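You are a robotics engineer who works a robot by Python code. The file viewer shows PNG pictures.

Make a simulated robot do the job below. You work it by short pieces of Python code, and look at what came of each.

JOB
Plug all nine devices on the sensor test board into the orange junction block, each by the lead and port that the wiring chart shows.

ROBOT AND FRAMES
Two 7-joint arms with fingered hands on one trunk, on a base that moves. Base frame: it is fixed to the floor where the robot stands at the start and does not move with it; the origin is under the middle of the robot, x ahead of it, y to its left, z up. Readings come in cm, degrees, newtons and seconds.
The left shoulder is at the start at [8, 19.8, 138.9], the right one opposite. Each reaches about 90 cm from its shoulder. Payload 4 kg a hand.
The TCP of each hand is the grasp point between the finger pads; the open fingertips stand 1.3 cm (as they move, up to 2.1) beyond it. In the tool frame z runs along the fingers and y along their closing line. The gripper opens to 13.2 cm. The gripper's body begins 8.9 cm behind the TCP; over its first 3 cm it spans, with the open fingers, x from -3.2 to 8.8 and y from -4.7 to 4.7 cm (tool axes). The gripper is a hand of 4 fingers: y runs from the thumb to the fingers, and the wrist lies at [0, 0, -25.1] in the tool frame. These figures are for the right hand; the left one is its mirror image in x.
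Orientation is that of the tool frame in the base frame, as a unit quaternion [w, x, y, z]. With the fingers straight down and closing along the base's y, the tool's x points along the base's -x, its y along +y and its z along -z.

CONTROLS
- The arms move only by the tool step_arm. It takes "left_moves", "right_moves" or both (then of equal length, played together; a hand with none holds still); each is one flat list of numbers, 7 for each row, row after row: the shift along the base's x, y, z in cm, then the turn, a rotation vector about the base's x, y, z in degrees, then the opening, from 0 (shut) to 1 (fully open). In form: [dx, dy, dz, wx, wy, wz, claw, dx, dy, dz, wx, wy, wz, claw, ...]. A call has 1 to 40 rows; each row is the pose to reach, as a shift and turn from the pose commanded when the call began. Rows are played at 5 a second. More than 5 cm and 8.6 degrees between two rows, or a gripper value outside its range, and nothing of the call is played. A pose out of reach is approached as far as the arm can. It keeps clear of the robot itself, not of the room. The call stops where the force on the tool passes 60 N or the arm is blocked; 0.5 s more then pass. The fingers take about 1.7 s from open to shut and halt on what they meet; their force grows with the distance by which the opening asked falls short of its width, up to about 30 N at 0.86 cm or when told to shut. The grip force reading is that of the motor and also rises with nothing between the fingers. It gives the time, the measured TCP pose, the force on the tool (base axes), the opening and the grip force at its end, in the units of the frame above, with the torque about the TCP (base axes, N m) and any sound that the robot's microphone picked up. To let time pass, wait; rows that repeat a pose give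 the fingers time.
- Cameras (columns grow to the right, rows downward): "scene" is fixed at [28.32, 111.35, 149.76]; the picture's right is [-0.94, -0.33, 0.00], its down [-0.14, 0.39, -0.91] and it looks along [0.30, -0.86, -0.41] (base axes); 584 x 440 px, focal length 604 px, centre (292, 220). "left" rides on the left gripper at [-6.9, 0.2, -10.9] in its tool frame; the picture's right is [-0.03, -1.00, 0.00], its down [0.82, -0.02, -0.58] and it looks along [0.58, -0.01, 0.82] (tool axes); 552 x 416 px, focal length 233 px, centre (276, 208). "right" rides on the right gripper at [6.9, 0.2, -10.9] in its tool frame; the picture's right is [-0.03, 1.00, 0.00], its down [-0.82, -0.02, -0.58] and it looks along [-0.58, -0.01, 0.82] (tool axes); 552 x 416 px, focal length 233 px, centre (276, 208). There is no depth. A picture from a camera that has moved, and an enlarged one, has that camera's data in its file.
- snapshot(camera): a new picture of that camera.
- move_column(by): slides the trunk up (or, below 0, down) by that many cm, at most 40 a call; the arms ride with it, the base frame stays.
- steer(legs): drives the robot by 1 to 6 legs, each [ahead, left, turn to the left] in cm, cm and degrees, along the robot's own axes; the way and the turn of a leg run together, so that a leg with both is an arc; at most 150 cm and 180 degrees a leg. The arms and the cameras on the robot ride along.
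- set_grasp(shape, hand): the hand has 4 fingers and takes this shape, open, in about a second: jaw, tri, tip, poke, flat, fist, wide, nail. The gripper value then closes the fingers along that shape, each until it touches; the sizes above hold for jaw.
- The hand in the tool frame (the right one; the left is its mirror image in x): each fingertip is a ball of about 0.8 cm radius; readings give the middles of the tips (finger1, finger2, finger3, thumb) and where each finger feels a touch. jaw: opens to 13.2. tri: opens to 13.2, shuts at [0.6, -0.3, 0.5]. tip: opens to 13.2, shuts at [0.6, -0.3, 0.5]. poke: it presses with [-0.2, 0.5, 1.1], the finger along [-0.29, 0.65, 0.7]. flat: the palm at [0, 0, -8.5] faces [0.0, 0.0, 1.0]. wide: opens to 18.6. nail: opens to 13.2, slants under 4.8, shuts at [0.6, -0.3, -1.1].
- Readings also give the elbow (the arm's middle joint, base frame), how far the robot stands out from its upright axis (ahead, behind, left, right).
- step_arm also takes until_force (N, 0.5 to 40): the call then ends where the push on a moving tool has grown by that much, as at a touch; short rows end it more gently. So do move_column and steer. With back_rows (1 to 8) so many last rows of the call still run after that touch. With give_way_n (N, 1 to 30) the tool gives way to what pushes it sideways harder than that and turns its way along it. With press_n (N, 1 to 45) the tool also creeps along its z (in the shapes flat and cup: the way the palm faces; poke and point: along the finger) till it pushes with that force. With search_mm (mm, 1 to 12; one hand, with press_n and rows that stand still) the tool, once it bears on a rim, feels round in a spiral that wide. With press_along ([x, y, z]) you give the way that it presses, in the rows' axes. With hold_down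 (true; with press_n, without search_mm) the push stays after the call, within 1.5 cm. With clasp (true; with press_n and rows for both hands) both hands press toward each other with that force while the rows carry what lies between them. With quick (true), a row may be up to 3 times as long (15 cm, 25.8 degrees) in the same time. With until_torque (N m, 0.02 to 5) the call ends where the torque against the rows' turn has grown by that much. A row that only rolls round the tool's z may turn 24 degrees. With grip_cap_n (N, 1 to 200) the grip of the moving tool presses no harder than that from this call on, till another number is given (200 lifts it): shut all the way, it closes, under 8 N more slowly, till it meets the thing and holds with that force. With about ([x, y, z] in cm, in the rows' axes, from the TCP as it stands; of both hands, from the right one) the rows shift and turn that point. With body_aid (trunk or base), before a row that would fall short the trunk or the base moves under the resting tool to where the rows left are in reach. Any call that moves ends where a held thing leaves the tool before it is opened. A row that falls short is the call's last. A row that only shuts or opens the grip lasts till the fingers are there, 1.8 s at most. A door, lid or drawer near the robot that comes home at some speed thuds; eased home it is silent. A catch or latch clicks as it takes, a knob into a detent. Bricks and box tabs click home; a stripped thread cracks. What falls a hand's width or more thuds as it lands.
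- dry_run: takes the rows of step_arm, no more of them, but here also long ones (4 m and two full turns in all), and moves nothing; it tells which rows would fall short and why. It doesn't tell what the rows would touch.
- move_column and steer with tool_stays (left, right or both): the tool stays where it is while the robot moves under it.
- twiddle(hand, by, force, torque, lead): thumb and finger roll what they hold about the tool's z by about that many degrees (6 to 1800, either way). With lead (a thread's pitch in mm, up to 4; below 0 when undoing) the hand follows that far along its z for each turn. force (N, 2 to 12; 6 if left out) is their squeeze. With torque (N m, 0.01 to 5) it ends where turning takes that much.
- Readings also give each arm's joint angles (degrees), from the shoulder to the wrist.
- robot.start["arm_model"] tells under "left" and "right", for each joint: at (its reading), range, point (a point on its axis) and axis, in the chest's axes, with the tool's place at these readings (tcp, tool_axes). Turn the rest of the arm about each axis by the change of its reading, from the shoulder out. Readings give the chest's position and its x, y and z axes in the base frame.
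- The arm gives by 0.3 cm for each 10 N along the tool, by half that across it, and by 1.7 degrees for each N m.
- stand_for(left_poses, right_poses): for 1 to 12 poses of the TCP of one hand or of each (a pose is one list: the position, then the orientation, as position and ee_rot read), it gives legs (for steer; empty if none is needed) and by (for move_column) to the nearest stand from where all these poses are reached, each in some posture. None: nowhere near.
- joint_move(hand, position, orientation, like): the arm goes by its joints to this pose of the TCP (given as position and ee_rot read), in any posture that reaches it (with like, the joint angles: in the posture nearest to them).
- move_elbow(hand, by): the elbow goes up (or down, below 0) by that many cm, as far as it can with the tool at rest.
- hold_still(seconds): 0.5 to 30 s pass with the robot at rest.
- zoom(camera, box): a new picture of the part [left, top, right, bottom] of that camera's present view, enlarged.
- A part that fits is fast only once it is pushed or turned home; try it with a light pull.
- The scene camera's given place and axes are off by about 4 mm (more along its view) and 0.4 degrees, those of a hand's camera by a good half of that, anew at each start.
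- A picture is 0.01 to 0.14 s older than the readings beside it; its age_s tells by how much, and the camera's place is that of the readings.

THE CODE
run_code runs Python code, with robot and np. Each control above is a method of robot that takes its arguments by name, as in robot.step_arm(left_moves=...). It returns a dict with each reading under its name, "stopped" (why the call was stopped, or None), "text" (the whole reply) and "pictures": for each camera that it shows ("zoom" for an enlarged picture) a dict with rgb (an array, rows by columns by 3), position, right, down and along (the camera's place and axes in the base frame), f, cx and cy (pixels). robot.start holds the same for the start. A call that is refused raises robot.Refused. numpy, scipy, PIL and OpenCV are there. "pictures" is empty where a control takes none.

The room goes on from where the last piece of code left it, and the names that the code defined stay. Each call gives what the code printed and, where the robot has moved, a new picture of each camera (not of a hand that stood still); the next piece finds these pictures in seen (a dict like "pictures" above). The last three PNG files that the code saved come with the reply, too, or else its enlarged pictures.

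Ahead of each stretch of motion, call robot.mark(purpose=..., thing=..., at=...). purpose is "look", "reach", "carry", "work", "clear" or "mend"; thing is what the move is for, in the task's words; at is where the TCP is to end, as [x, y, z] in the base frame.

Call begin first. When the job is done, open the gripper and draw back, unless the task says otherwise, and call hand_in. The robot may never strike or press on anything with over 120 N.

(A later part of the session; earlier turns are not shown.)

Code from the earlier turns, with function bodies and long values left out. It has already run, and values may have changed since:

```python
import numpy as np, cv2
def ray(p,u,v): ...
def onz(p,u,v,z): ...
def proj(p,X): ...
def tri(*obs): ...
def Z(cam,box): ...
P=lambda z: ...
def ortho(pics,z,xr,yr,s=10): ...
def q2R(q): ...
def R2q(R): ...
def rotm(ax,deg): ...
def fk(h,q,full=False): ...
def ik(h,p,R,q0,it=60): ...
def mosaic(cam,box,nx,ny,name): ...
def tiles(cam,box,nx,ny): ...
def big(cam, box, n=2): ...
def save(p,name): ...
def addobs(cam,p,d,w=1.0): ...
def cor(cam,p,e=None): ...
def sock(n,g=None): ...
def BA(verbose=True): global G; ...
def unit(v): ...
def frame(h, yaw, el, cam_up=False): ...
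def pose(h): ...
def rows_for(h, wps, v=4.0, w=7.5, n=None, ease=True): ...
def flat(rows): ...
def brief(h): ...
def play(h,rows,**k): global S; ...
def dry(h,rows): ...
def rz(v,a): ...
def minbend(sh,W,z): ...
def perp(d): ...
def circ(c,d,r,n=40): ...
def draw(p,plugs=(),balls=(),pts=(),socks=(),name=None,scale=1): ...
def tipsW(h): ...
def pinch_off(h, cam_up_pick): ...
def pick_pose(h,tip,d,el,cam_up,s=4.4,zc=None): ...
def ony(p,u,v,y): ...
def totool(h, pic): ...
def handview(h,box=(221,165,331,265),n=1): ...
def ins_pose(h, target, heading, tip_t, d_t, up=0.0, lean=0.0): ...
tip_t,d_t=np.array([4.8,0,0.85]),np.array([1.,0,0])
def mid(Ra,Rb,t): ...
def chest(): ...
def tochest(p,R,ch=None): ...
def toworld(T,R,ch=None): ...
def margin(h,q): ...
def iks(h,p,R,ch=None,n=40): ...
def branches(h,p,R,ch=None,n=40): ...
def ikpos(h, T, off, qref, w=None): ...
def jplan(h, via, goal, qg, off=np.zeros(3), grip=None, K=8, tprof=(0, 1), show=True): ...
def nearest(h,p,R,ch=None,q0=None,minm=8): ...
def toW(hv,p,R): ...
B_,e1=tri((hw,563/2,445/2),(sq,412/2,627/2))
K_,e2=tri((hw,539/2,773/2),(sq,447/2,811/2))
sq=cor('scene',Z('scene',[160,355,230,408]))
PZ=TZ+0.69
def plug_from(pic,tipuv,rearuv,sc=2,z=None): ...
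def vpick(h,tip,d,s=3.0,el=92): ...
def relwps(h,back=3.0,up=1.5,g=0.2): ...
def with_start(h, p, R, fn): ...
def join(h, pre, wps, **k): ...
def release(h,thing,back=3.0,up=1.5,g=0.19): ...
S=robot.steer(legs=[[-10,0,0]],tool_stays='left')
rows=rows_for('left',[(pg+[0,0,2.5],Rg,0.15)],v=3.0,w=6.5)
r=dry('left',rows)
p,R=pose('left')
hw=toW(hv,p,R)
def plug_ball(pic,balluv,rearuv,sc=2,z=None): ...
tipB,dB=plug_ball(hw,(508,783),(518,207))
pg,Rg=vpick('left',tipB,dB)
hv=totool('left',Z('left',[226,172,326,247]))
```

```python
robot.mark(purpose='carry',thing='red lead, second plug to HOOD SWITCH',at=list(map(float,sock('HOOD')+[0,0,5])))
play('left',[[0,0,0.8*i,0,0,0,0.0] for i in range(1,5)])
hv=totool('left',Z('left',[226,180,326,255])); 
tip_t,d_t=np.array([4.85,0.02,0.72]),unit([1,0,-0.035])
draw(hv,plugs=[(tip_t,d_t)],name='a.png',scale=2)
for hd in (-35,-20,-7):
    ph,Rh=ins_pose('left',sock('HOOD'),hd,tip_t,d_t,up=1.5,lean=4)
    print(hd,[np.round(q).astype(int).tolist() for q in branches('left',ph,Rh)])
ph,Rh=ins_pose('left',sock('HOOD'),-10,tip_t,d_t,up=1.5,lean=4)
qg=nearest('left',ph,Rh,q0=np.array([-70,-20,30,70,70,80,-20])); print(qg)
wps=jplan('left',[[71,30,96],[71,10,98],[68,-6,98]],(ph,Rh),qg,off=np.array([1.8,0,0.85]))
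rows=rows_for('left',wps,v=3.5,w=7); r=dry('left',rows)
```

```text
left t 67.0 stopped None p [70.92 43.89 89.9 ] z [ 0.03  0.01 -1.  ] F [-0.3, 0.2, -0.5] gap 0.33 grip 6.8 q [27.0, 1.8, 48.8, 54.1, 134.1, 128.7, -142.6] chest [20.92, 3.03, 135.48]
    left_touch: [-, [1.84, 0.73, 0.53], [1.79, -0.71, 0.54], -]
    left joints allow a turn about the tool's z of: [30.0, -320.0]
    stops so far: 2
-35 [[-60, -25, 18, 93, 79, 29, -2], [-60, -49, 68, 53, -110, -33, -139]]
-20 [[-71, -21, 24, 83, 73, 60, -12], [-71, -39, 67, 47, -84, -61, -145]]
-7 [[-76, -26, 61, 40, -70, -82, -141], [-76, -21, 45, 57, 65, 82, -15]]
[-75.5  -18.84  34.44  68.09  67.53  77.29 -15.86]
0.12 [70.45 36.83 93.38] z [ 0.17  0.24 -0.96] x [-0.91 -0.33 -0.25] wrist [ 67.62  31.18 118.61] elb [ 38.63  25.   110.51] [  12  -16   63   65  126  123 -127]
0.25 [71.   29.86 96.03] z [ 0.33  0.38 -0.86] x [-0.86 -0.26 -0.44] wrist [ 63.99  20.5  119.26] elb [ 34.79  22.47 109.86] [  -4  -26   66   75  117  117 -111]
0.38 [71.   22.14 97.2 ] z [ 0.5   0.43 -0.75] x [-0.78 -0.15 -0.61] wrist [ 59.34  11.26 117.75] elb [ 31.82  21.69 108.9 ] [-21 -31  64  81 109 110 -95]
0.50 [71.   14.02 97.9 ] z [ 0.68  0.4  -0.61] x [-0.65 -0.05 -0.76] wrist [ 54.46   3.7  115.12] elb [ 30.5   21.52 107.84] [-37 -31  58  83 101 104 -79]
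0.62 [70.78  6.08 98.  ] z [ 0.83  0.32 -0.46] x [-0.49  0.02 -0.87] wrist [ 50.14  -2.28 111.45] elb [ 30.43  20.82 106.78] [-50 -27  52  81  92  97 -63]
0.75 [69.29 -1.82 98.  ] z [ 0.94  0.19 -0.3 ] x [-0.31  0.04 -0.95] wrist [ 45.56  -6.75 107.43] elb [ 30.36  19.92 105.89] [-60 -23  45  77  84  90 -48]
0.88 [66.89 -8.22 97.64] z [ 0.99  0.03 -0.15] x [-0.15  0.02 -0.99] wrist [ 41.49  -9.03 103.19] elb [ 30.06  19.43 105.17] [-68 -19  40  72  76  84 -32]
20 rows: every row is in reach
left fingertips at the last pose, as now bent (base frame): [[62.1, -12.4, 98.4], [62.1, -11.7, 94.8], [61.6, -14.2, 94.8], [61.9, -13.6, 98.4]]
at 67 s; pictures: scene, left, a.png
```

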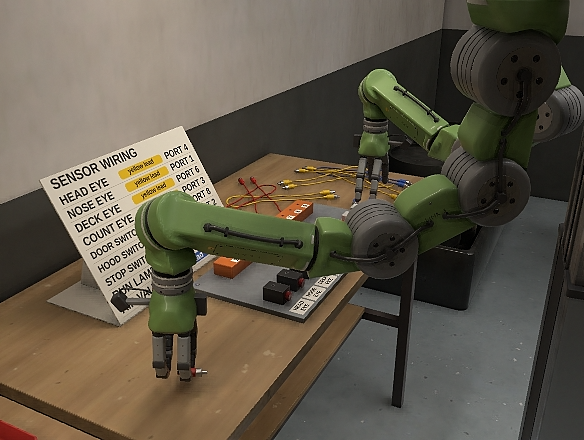

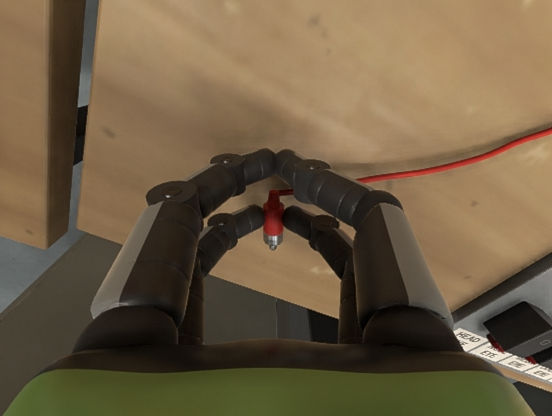

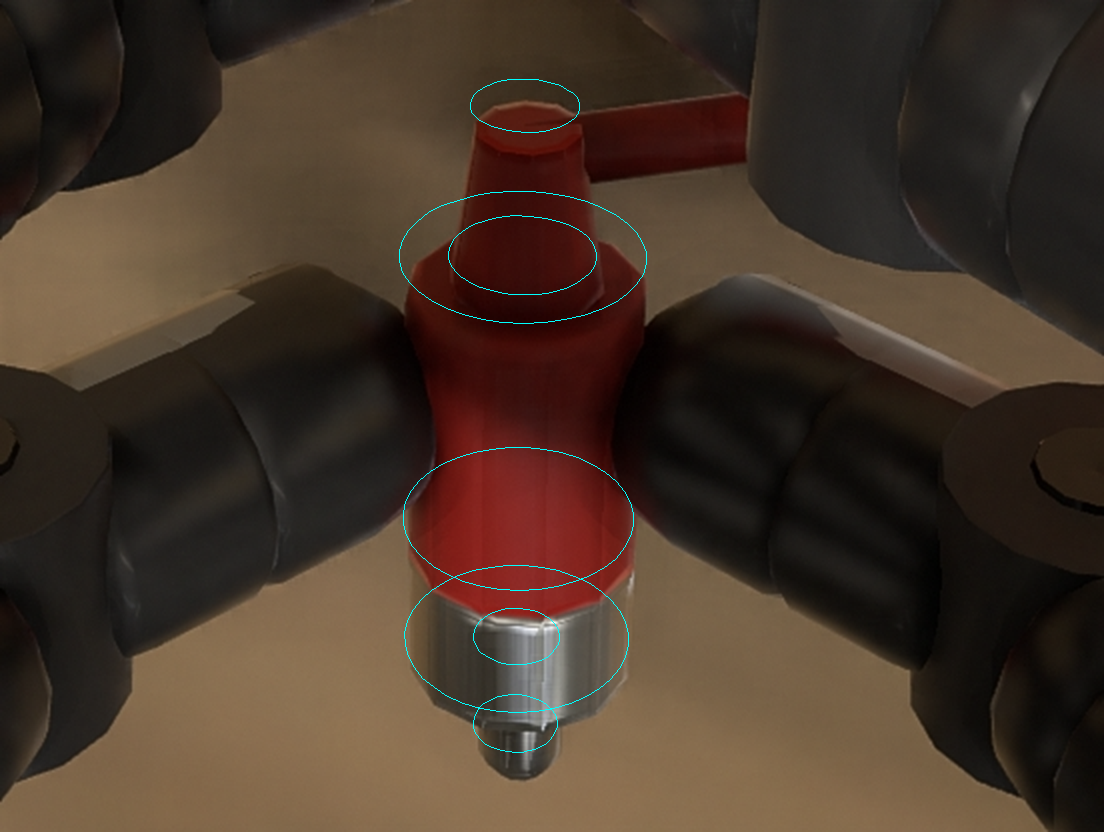

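```python
play('left',rows)
def views(h,name,sbox=60,hbox=(226,185,326,260)):
    global hv,hw,sq,p,R
    p,R=pose(h); hv=totool(h,Z(h,list(hbox))); hw=toW(hv,p,R); draw(hw,name='a.png',scale=2,pts=[sock(name)])
    u,v=proj(cor('scene',robot.start['pictures']['scene']),sock(name)+[0,0,2.5]); w=sbox*0.5
    sq=cor('scene',Z('scene',[u-w,v-w*.753,u+w,v+w*.753])); draw(sq,name='b.png',scale=2,pts=[sock(name)])
views('left','HOOD',hbox=(220,185,332,269))
```

```text
left t 72.1 stopped None p [ 61.56 -12.69  96.6 ] z [ 0.98 -0.18 -0.03] F [0.1, -0.1, 0.4] gap 0.31 grip 6.9 q [-75.5, -14.5, 22.9, 77.7, 68.5, 77.2, -18.3] chest [20.97, 2.91, 135.46]
    left_touch: [-, [1.72, 0.67, 0.56], [1.86, -0.74, 0.64], -]
    left joints allow a turn about the tool's z of: [160.0, -190.0]
    stops so far: 2
at 72 s; pictures: scene, left, a.png, b.png
```

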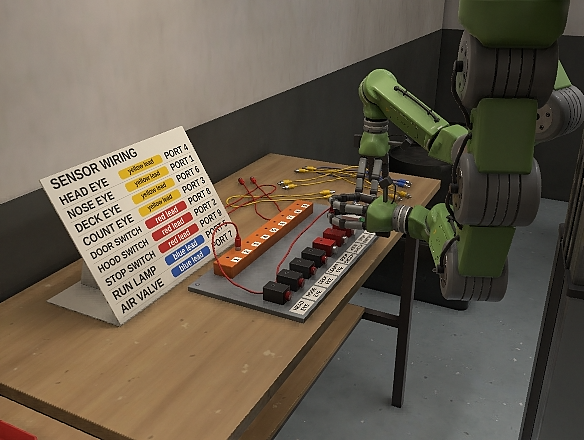

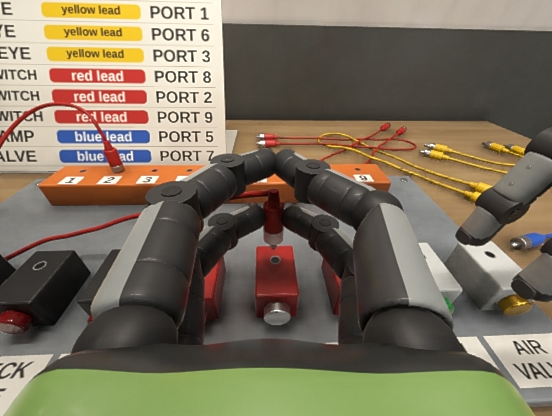

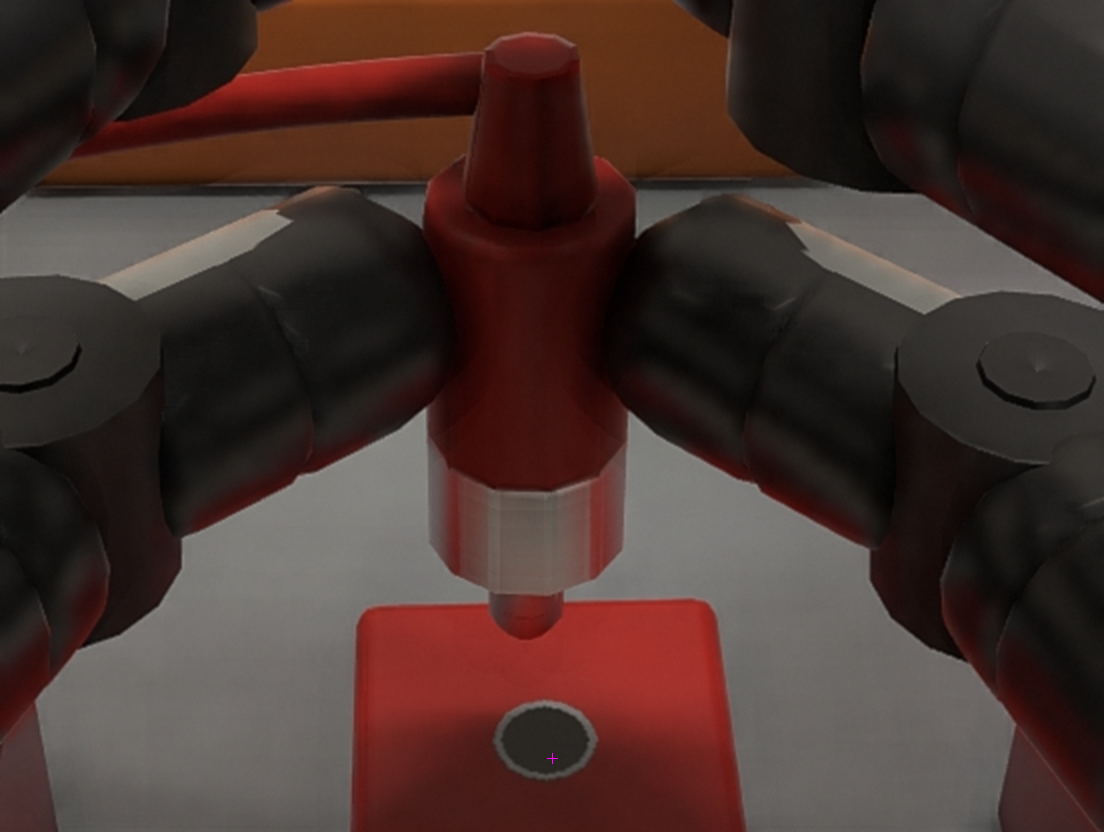

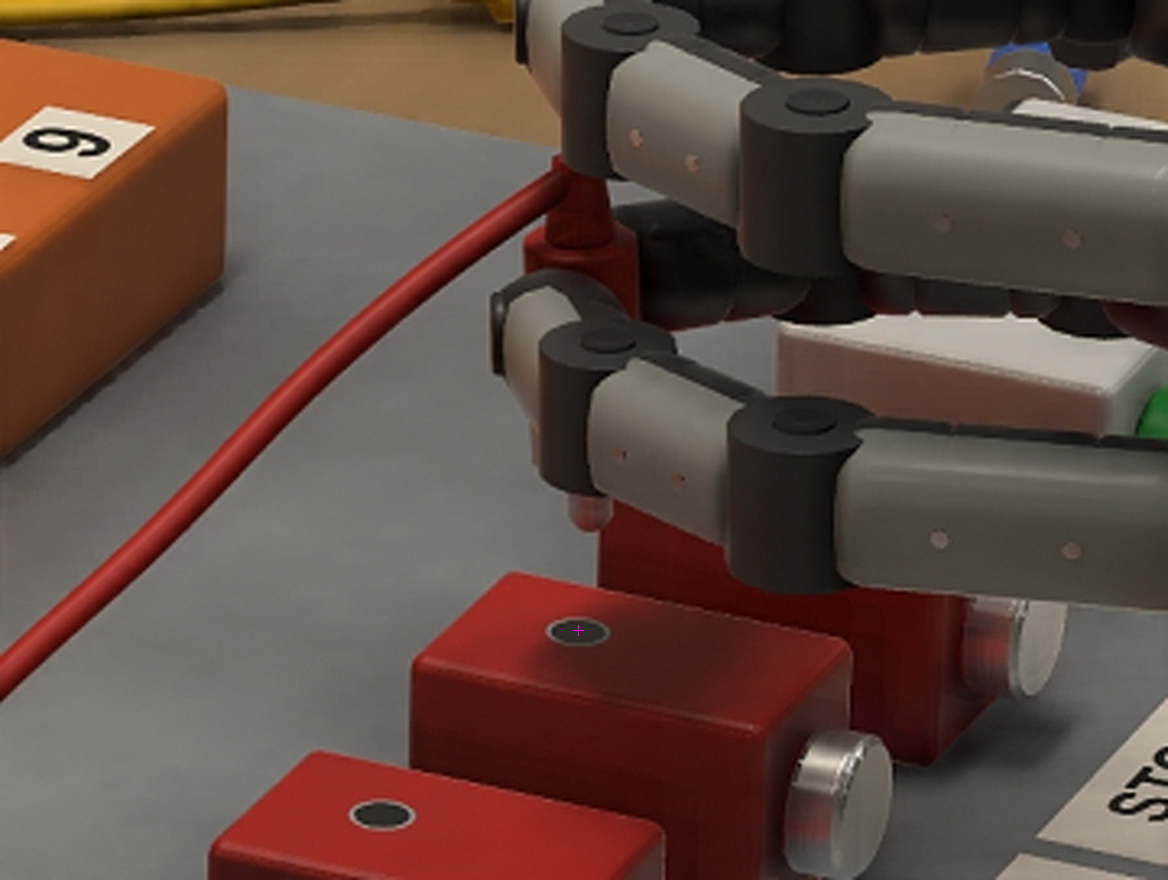

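```python
def measure(h,hb,sb,hs,ss,name=None):
    global B_,K_
    B_,e1=tri((hw,hb[0]/2,hb[1]/2),(sq,sb[0]/2,sb[1]/2)); K_,e2=tri((hw,hs[0]/2,hs[1]/2),(sq,ss[0]/2,ss[1]/2))
    print('ball',B_,e1,'tool',R.T@(B_-p),'socket',K_,e2,'diff',K_-B_); return K_-B_
def enter(h,D,depth=0.3,f=2.5):
    # D: socket minus pin-ball centre; go till the tip is 'depth' in
    dz=D[2]+0.27-depth; zs=[z for z in (-0.3,) if z>dz+0.9]
    rows=[[D[0]*.7,D[1]*.7,min(0,dz+0.9)*0.4,0,0,0,0],[D[0],D[1],min(0,dz+0.8),0,0,0,0]]+[[D[0],D[1],min(0,dz+k),0,0,0,0] for k in (0.5,0.3,0.15,0)]
    play(h,rows,until_force=f)
D=measure('left',(526,603),(590,510),(546,740),(578,632))
robot.mark(purpose='work',thing='plug the red lead into HOOD SWITCH',at=list(map(float,p+D+[0,0,-0.7])))
enter('left',D)
views('left','HOOD')
```

```text
ball [ 61.97 -12.79  91.99] [0.07, 0.07] tool [ 4.59 -0.03  0.58] socket [ 62.13 -12.99  90.28] [0.07, 0.07] diff [ 0.16 -0.21 -1.72]
left t 73.8 stopped None p [ 61.54 -12.97  94.76] z [ 0.98 -0.17 -0.03] F [0.5, -0.2, 2.2] gap 0.31 grip 6.6 q [-75.5, -12.4, 20.9, 74.6, 67.1, 77.2, -15.1] chest [20.95, 2.92, 135.47]
    left_touch: [-, [1.83, 0.67, 0.63], [1.82, -0.72, 0.62], -]
    left joints allow a turn about the tool's z of: [160.0, -190.0]
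    stops so far: 2
at 74 s; pictures: scene, left, a.png, b.png
```

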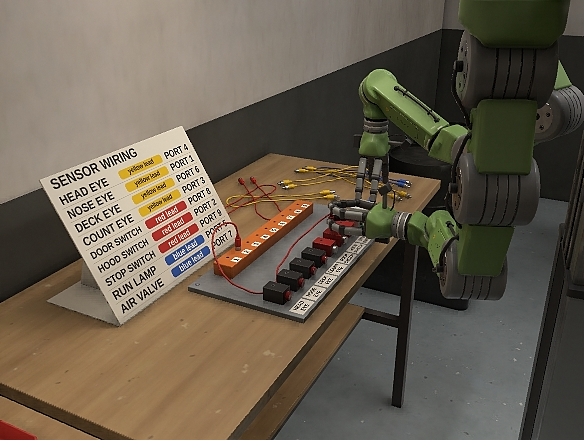

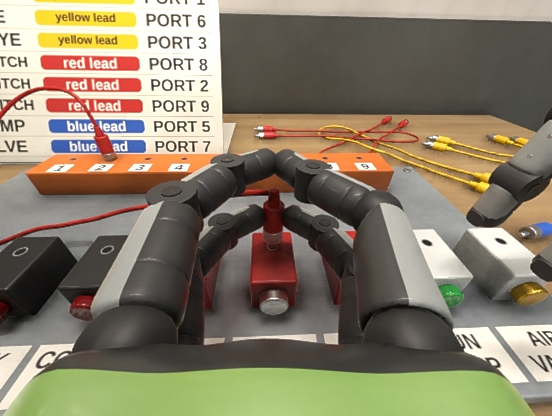

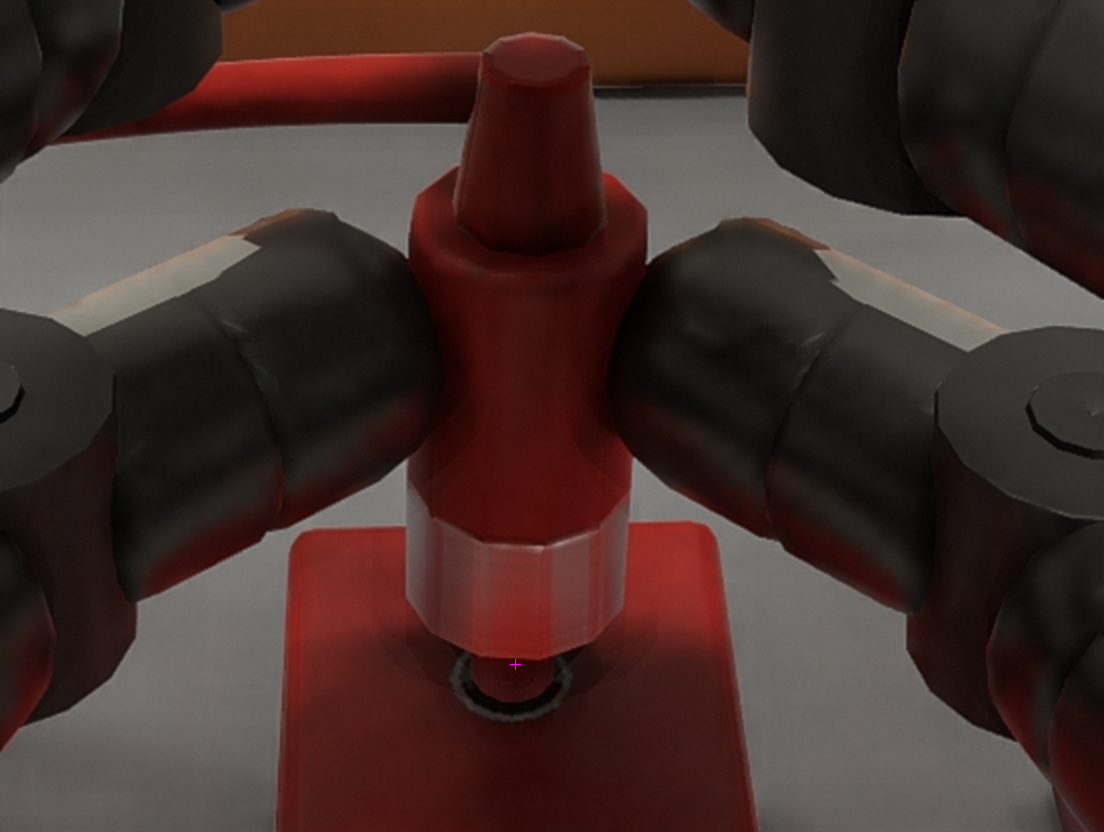

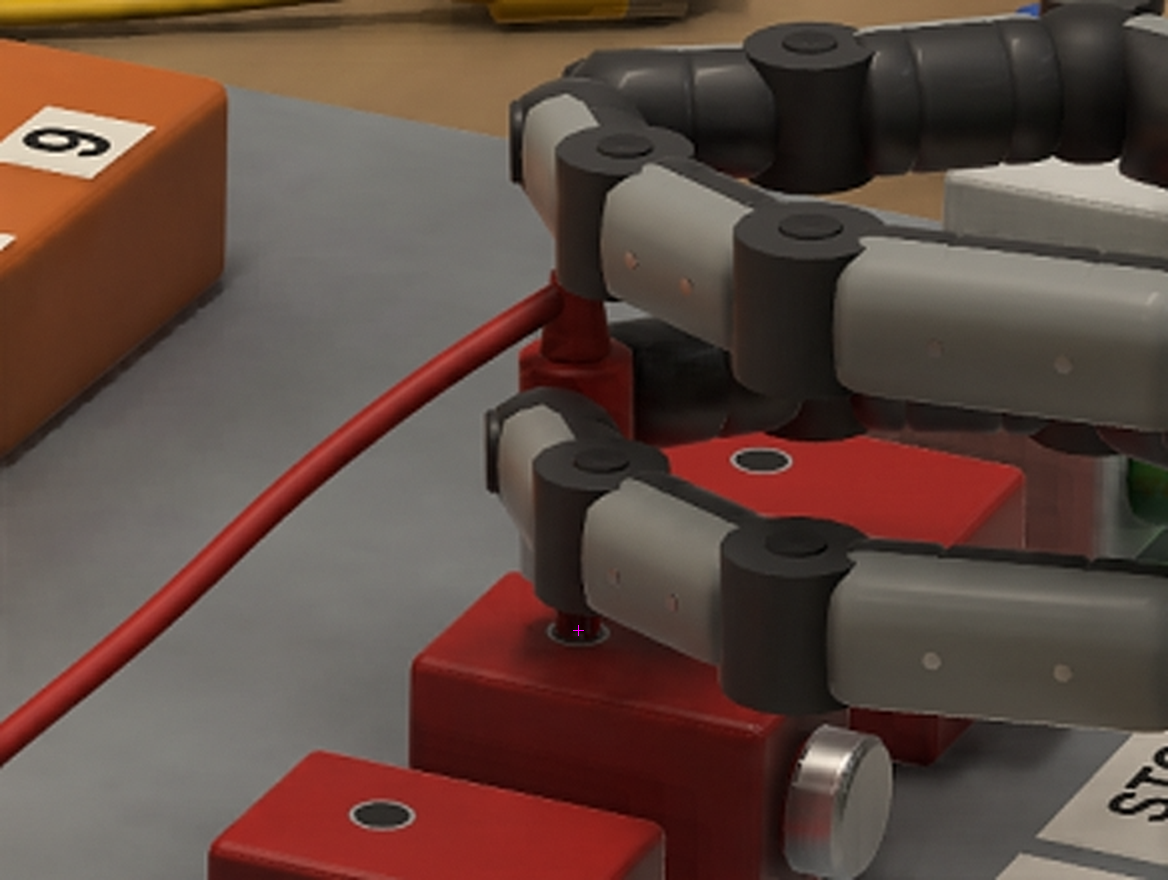

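```python
def push(h,cap=22,wait=2,depth=1.25):
    p0=pose(h)[0]
    rows=[[0,0,0,0,0,0,0]]*wait+[[0,0,-z,0,0,0,0] for z in np.arange(0.2,depth+0.01,0.21)]
    play(h,rows,until_force=14,grip_cap_n=cap); print('moved',pose(h)[0]-p0,S[h+'_fingertips'])
    return 'snap' in S['text']
ok=push('left'); views('left','HOOD')
```

```text
left t 75.8 stopped None p [ 61.68 -13.06  93.98] z [ 0.98 -0.18 -0.03] F [-1.3, 0.0, 10.3] gap 0.31 grip 21.8 q [-75.4, -11.5, 19.8, 72.9, 66.0, 77.1, -12.7] chest [20.72, 2.87, 135.62]
    left_touch: [-, [1.9, 0.59, 0.62], [1.85, -0.73, 0.55], -]
    left joints allow a turn about the tool's z of: [170.0, -180.0]
    heard: snap
    stops so far: 2
moved [ 0.14 -0.09 -0.78] [[-1.78, 0.38, 0.43], [1.85, 1.18, 0.39], [1.83, -1.16, 0.42], [-1.77, -0.55, 0.37]]
at 76 s; pictures: scene, left, a.png, b.png
```

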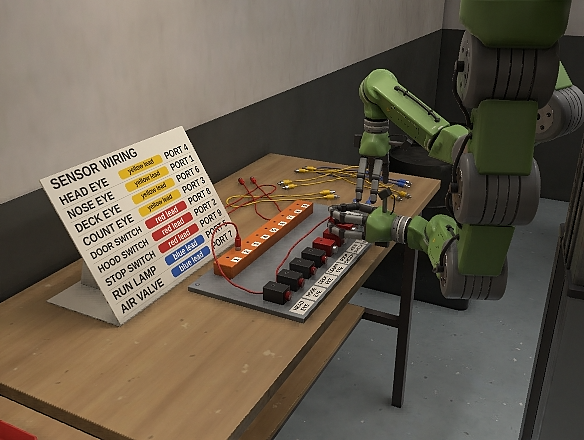

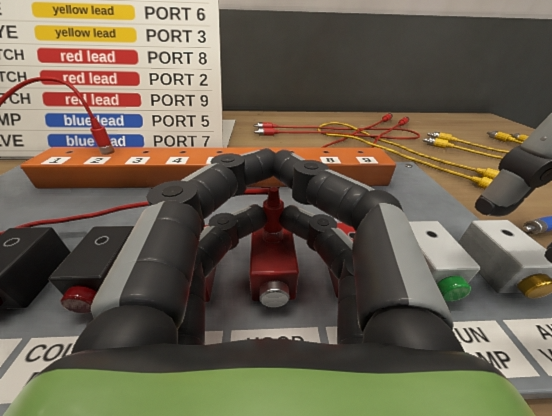

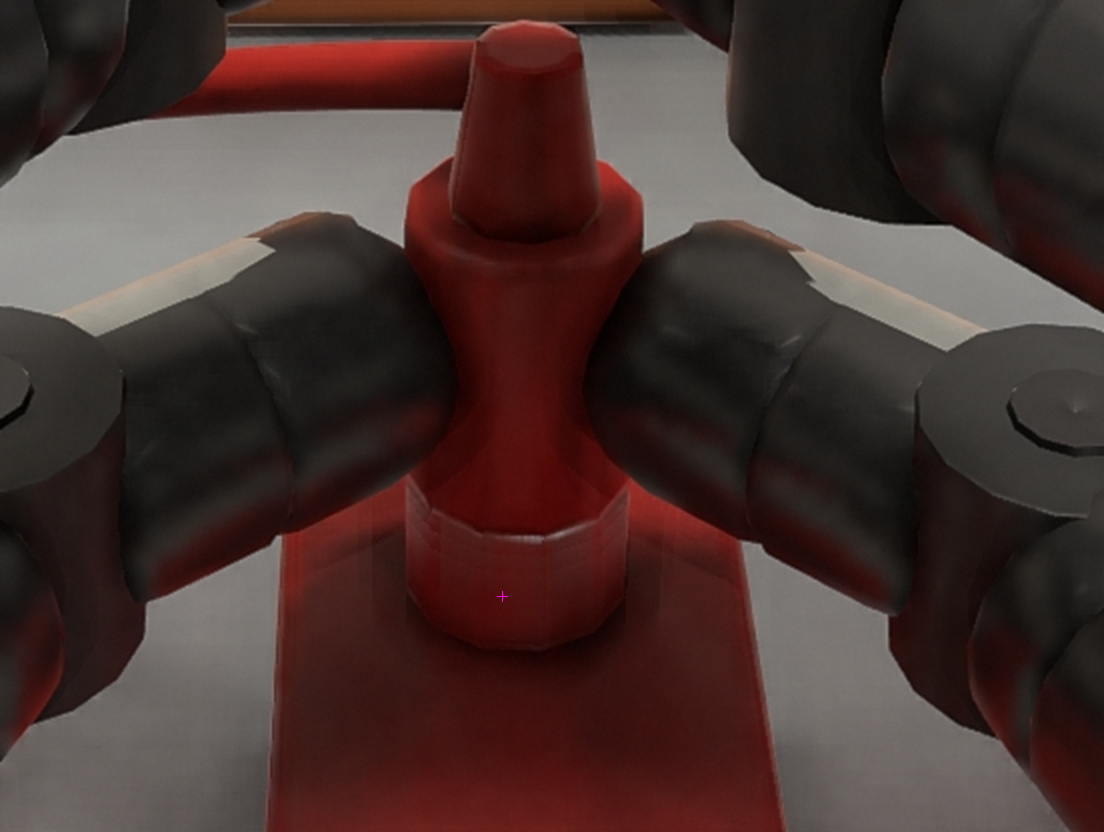

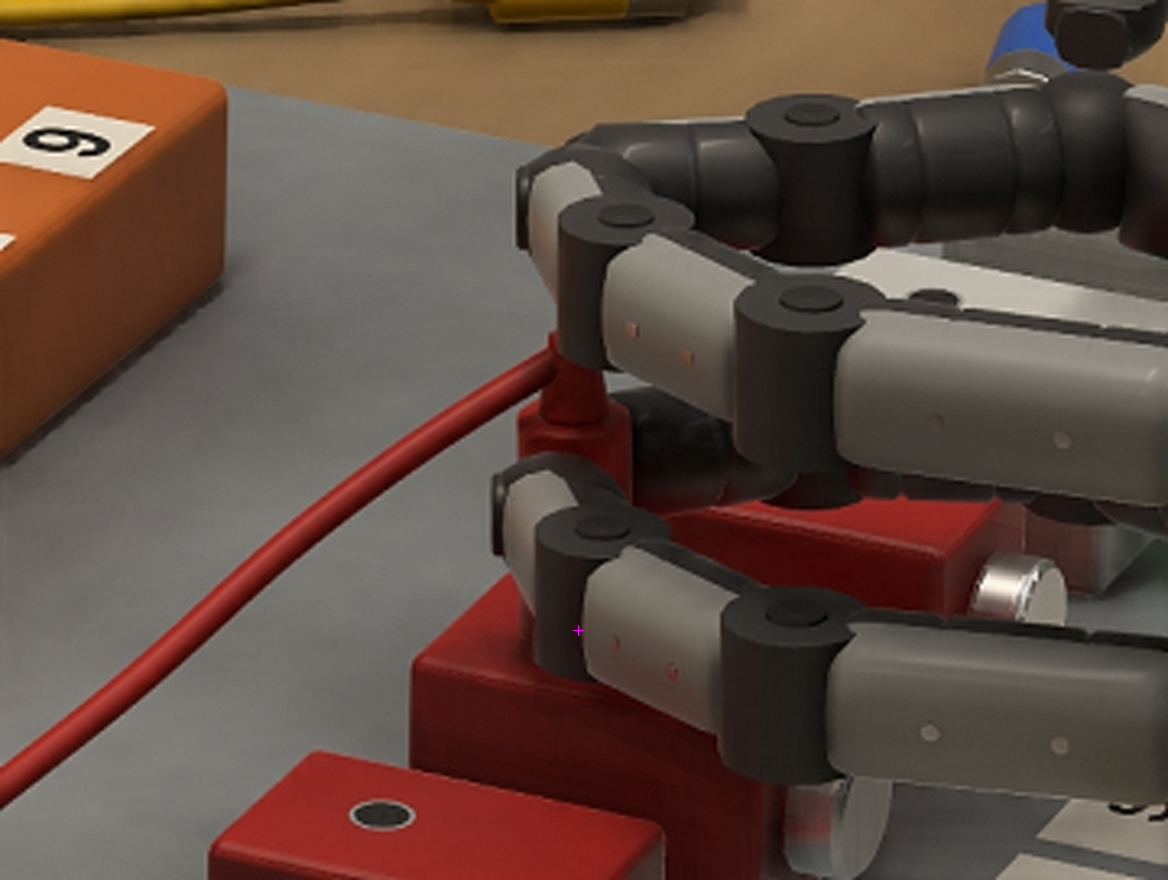

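```python
release('left','red plug in HOOD SWITCH',back=3.5,up=2.5)
save(big('left',[176,140,376,290],1),'a.png')
q0=np.array(S['left_joint angles']); qp=np.array([82,-8,25,70,66,70,-13.]); wps=[]
for t in np.linspace(0,1,11)[1:]:
    q=q0+(qp-q0)*t; bump=np.sin(np.pi*min(1,t*1.6+0.05))**0.5 if t*1.6<0.95 else 0
    T,Rw=toworld(*fk('left',q)); 
    T[2]=np.interp(t,[0,.1,.2,.6,1],[96.5,101,103,103,97])
    print(T,Rw[:,2],T-25*Rw[:,2]); wps.append((T,Rw,0.19+0.3*t))
rows=rows_for('left',wps,v=4.6,w=8.0); r=dry('left',rows)
```

```text
left t 77.1 stopped None p [ 58.21 -12.32  96.1 ] z [ 0.98 -0.18 -0.03] F [-0.3, -0.7, 0.3] gap 2.37 grip 0.1 q [-81.2, -16.3, 23.1, 78.7, 66.2, 84.2, -20.1] chest [20.8, 2.92, 135.38]
    left joints allow a turn about the tool's z of: [160.0, -190.0]
    stops so far: 2
[ 67.    -3.57 101.  ] [ 1.    0.09 -0.02] [ 42.1   -5.74 101.61]
[ 73.4    7.41 103.  ] [ 0.94  0.34 -0.02] [ 49.93  -1.2  103.41]
[ 76.68  19.92 103.  ] [ 0.82  0.58 -0.01] [ 56.27   5.47 103.21]
[ 76.46  33.07 103.  ] [ 0.64  0.77 -0.  ] [ 60.54  13.8  103.01]
[ 72.65  45.9  103.  ] [0.41 0.91 0.01] [ 62.32  23.14 102.82]
[ 65.4   57.42 103.  ] [0.16 0.99 0.01] [ 61.37  32.75 102.63]
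[ 55.14  66.71 101.5 ] [-0.1   0.99  0.02] [ 57.7   41.85 100.95]
[ 42.56  72.99 100.  ] [-0.36  0.93  0.03] [51.52 49.66 99.27]
[28.53 75.67 98.5 ] [-0.59  0.81  0.04] [43.27 55.5  97.59]
[14.07 74.45 97.  ] [-0.78  0.62  0.04] [33.56 58.82 95.92]
32 rows: every row is in reach
left fingertips at the last pose, as now bent (base frame): [[12.4, 73.0, 98.8], [12.3, 73.1, 95.2], [14.9, 76.4, 95.3], [14.9, 76.3, 98.9]]
at 77 s; pictures: scene, left, a.png
```

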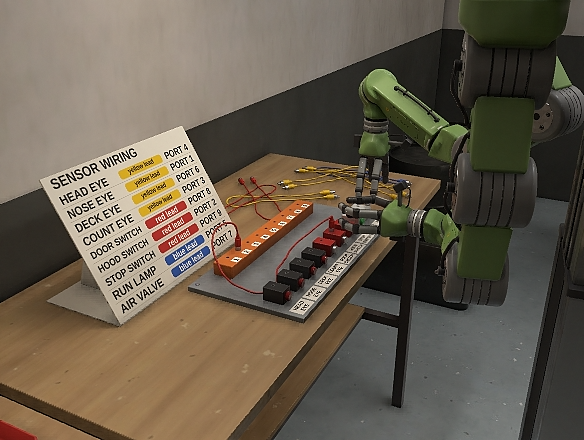

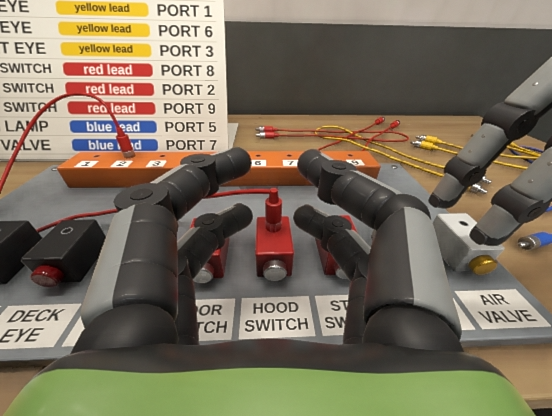

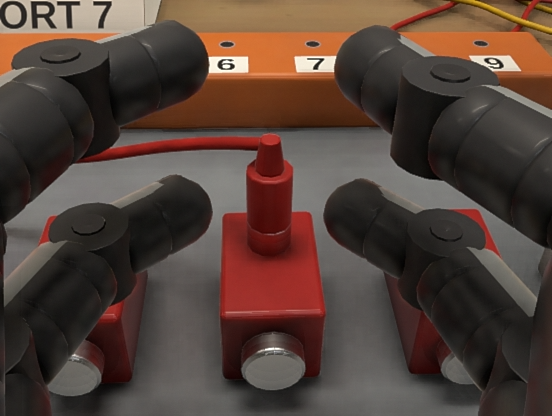

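```python
goal=(np.array([54,64,99.]),frame('left',35,0,True))
print([np.round(q).astype(int).tolist() for q in branches('left',*goal)])
qg=nearest('left',*goal,q0=np.array([78,-10,25,70,0,60,20])); print(qg)
wps=jplan('left',[[68,-2,102],[77,18,103],[73,43,102]],goal,qg,grip=0.4,K=10)
rows=rows_for('left',wps,v=4.6,w=8.0); r=dry('left',rows)
```

```text
[[80, -35, 46, 73, 110, -53, 5], [80, -42, 62, 59, -93, 53, 150]]
[ 79.87 -50.11  86.71  32.38 -85.29  56.65 136.32]
0.10 [ 64.09  -6.97 100.27] z [ 0.98 -0.05  0.19] x [ 0.19 -0.09 -0.98] wrist [39.51 -5.7  95.38] elb [ 28.91  21.97 103.54] [-69 -19  28  72  51  81  -4]
0.20 [ 69.01  -0.49 102.16] z [0.93 0.03 0.37] x [ 0.37 -0.08 -0.93] wrist [45.69 -1.36 92.91] elb [ 29.14  22.03 104.04] [-55 -21  33  64  36  79  11]
0.30 [ 73.89   7.48 102.73] z [0.87 0.09 0.48] x [ 0.48 -0.01 -0.88] wrist [51.96  5.12 90.74] elb [ 30.09  21.67 104.64] [-37 -22  38  54  21  76  27]
0.40 [ 76.89  16.24 102.99] z [0.84 0.12 0.53] x [ 0.53  0.06 -0.85] wrist [55.85 13.33 89.62] elb [ 30.86  22.01 105.37] [-19 -23  43  46   6  73  42]
0.50 [ 76.57  25.29 102.88] z [0.83 0.13 0.54] x [ 0.53  0.12 -0.84] wrist [55.64 22.12 89.39] elb [ 29.88  22.77 106.19] [ -1 -28  49  43 -10  70  58]
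0.60 [ 75.05  34.77 102.49] z [0.85 0.17 0.5 ] x [ 0.47  0.17 -0.87] wrist [53.69 30.56 90.  ] elb [ 29.34  23.03 107.21] [ 17 -33  56  40 -25  67  74]
0.70 [ 72.88  43.4  101.97] z [0.88 0.22 0.42] x [ 0.39  0.18 -0.9 ] wrist [50.79 37.85 91.43] elb [ 29.56  23.47 108.42] [ 34 -35  63  36 -40  65  89]
0.80 [ 68.81  50.95 101.25] z [0.9  0.3  0.31] x [ 0.27  0.17 -0.95] wrist [46.15 43.44 93.51] elb [ 29.25  23.58 109.81] [ 50 -39  70  34 -55  62 105]
0.90 [ 62.22  57.86 100.23] z [0.89 0.43 0.17] x [ 0.13  0.11 -0.99] wrist [39.9  47.16 96.08] elb [ 28.68  23.01 111.45] [ 65 -45  78  34 -70  59 121]
22 rows: every row is in reach
left fingertips at the last pose, as now bent (base frame): [[53.2, 65.8, 100.8], [53.2, 65.9, 97.2], [55.6, 62.5, 97.2], [55.7, 62.5, 100.8]]
at 77 s; pictures: scene
```

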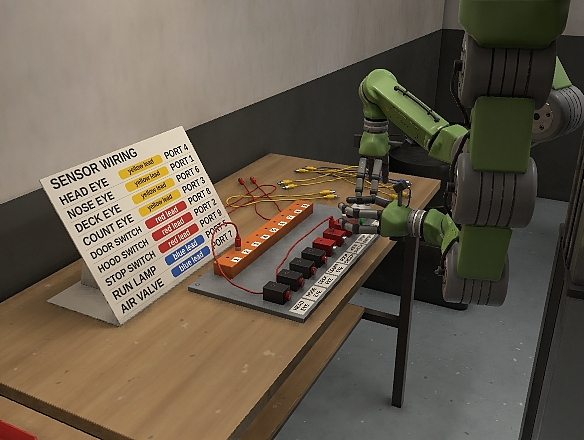

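```python
sh=np.array([28.7,22.8]); wps=[]
for j1,hd,z,rad in [(-70,-4,101,30),(-45,12,104,30),(-15,33,104,30),(20,58,103,31),(52,82,101,32),(80,104,99,33)]:
    W=np.r_[sh+rad*np.array([np.cos(np.radians(j1)),np.sin(np.radians(j1))]),z]; Rw=frame('left',hd,2,True); wps.append((W+25.1*Rw[:,2],Rw,0.19)); print(wps[-1][0],W)
rows=rows_for('left',wps,v=4.7,w=8.0); r=dry('left',rows)
if 'every row' in r['text']:
    robot.mark(purpose='clear',thing='left hand off the board',at=list(map(float,wps[-1][0])))
    play('left',rows)
    S=robot.set_grasp(shape='jaw',hand='right')
    H1=cor('scene',big('scene',[215,145,425,235],2)); save(H1,'a.png')
    ortho([H1],86.4,(44,108),(-78,-8),14).save('b.png')
```

```text
[ 63.98  -7.14 100.12] [ 38.96  -5.39 101.  ]
[ 74.45   6.8  103.12] [ 49.91   1.59 104.  ]
[ 78.72  28.7  103.12] [ 57.68  15.04 104.  ]
[ 71.12  54.68 102.12] [ 57.83  33.4  103.  ]
[ 51.89  72.86 100.12] [ 48.4   48.02 101.  ]
[28.36 79.64 98.12] [34.43 55.3  99.  ]
30 rows: every row is in reach
left fingertips at the last pose, as now bent (base frame): [[26.2, 79.6, 99.9], [26.2, 79.5, 96.3], [30.3, 80.5, 96.3], [30.2, 80.7, 99.9]]
left t 84.3 stopped None p [28.31 79.43 98.16] z [-0.24  0.97 -0.03] F [0.3, -0.2, -0.6] gap 2.37 grip 0.0 q [80.2, -14.4, 24.6, 78.9, 85.1, 27.6, -8.3] chest [20.83, 3.07, 135.01]
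    left joints allow a turn about the tool's z of: [210.0, -180.0]
    stops so far: 2
at 85 s; pictures: scene, left, a.png, b.png
```

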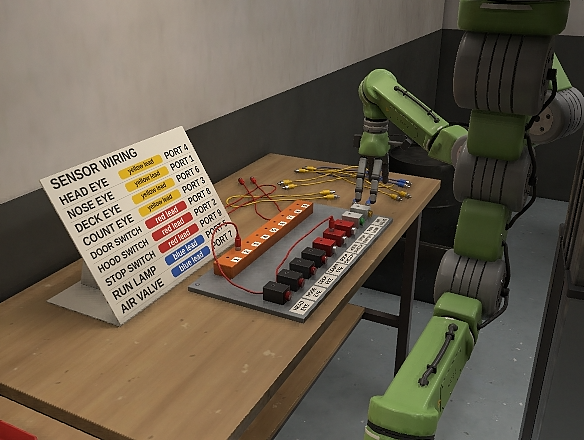

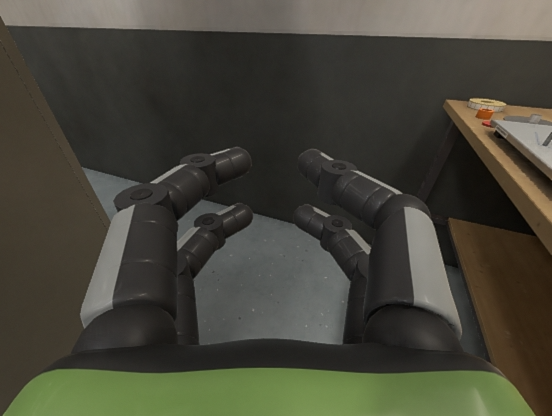

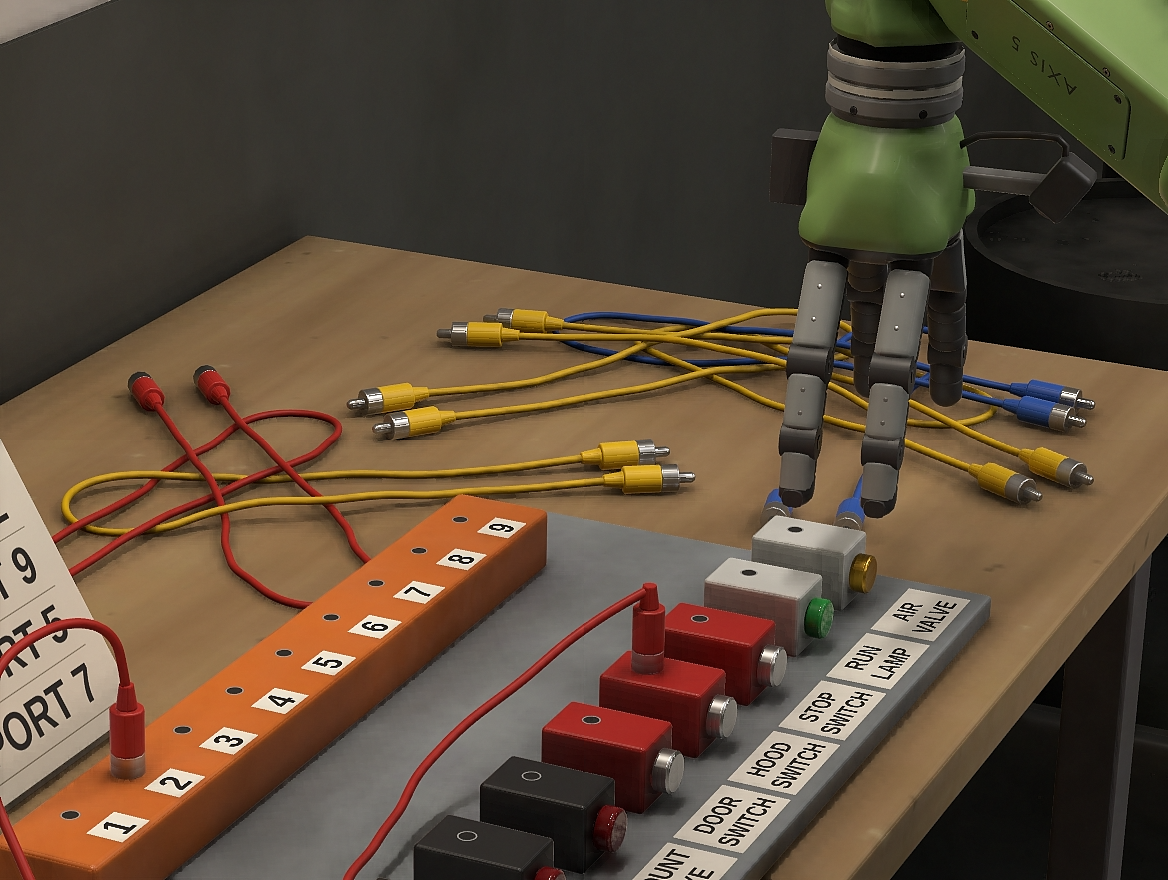

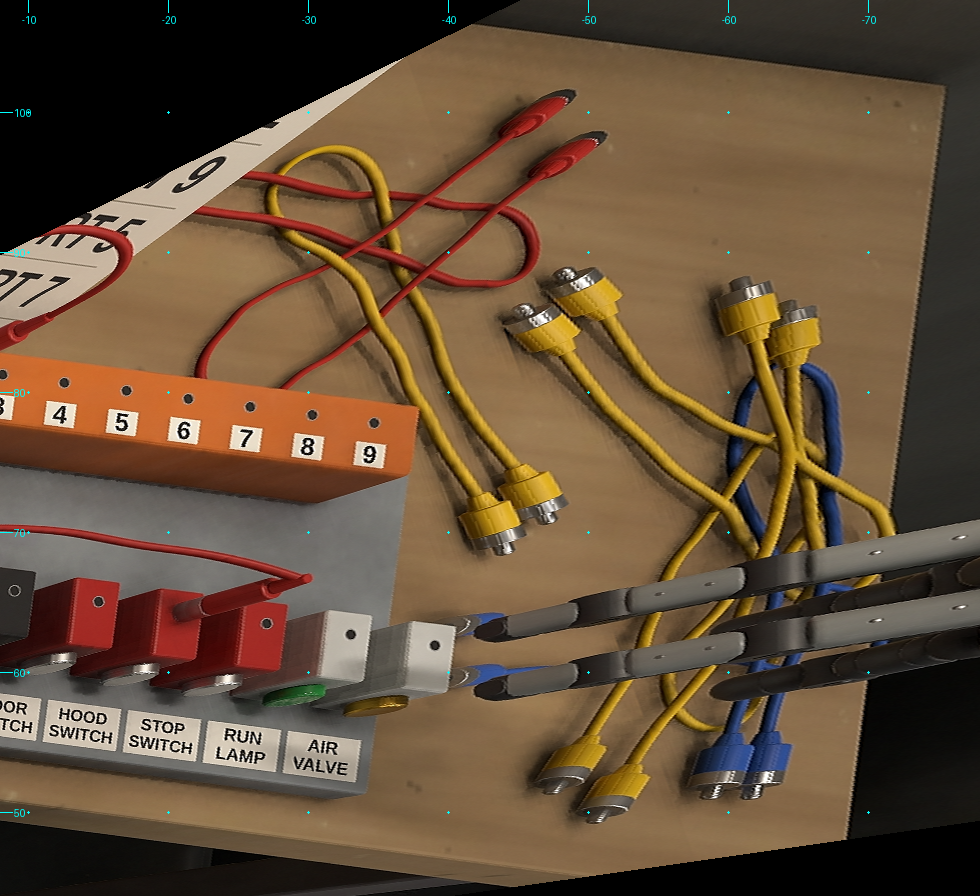

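```python
lf=cor('left',seen['left']); print('cabinet foot',onz(lf,110,228,0),onz(lf,108,222,0),[ (lambda o,d:o+d*t)(*ray(lf,5,20)) for t in(50,100)])
robot.mark(purpose='reach',thing='yellow lead in the heap',at=[83,-48,88])
S=robot.steer(legs=[[5,-10,0]]); brief('right'); print(S['robot x, y, heading'])
Rv=frame('right',0,90,False)
rows=rows_for('right',[([61,-58,104],Rv,1.0)],v=4); r=dry('right',rows)
if 'every row' in r['text']:
    play('right',rows)
    R3=cor('right',big('right',[116,0,436,300],3)); save(R3,'a.png')
    ortho([R3],86.4,(50,92),(-76,-42),24).save('b.png')
```

```text
cabinet foot [-100.98  153.81    0.  ] [-106.98  158.44    0.  ] [array([-10.72,  96.71, 105.82]), array([-52.27, 124.51, 106.28])]
right t 87.0 stopped None p [ 62.05 -42.49  94.74] z [-0.  0. -1.] F [-0.7, -0.5, -0.2] gap 13.19 grip 0.2 q [28.7, -38.0, 76.4, 75.6, 62.9, -151.3, -55.8] chest [25.93, -7.26, 135.1]
    stops so far: 2
[25.53, -7.01, -0.2]
7 rows: every row is in reach
right fingertips at the last pose, as now bent (base frame): [[59.0, -50.3, 103.7], [62.6, -50.3, 103.7], [62.6, -65.1, 103.7], [59.0, -65.1, 103.7]]
right t 88.8 stopped None p [ 60.67 -57.71 104.27] z [ 0.  0. -1.] F [0.7, -0.7, 0.7] gap 13.19 grip 0.0 q [49.0, -16.3, 90.6, 43.5, 73.2, -162.7, -66.0] chest [25.76, -6.96, 135.63]
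    right joints allow a turn about the tool's z of: [240.0, -100.0]
    stops so far: 2
at 89 s; pictures: scene, right, left, a.png, b.png
```

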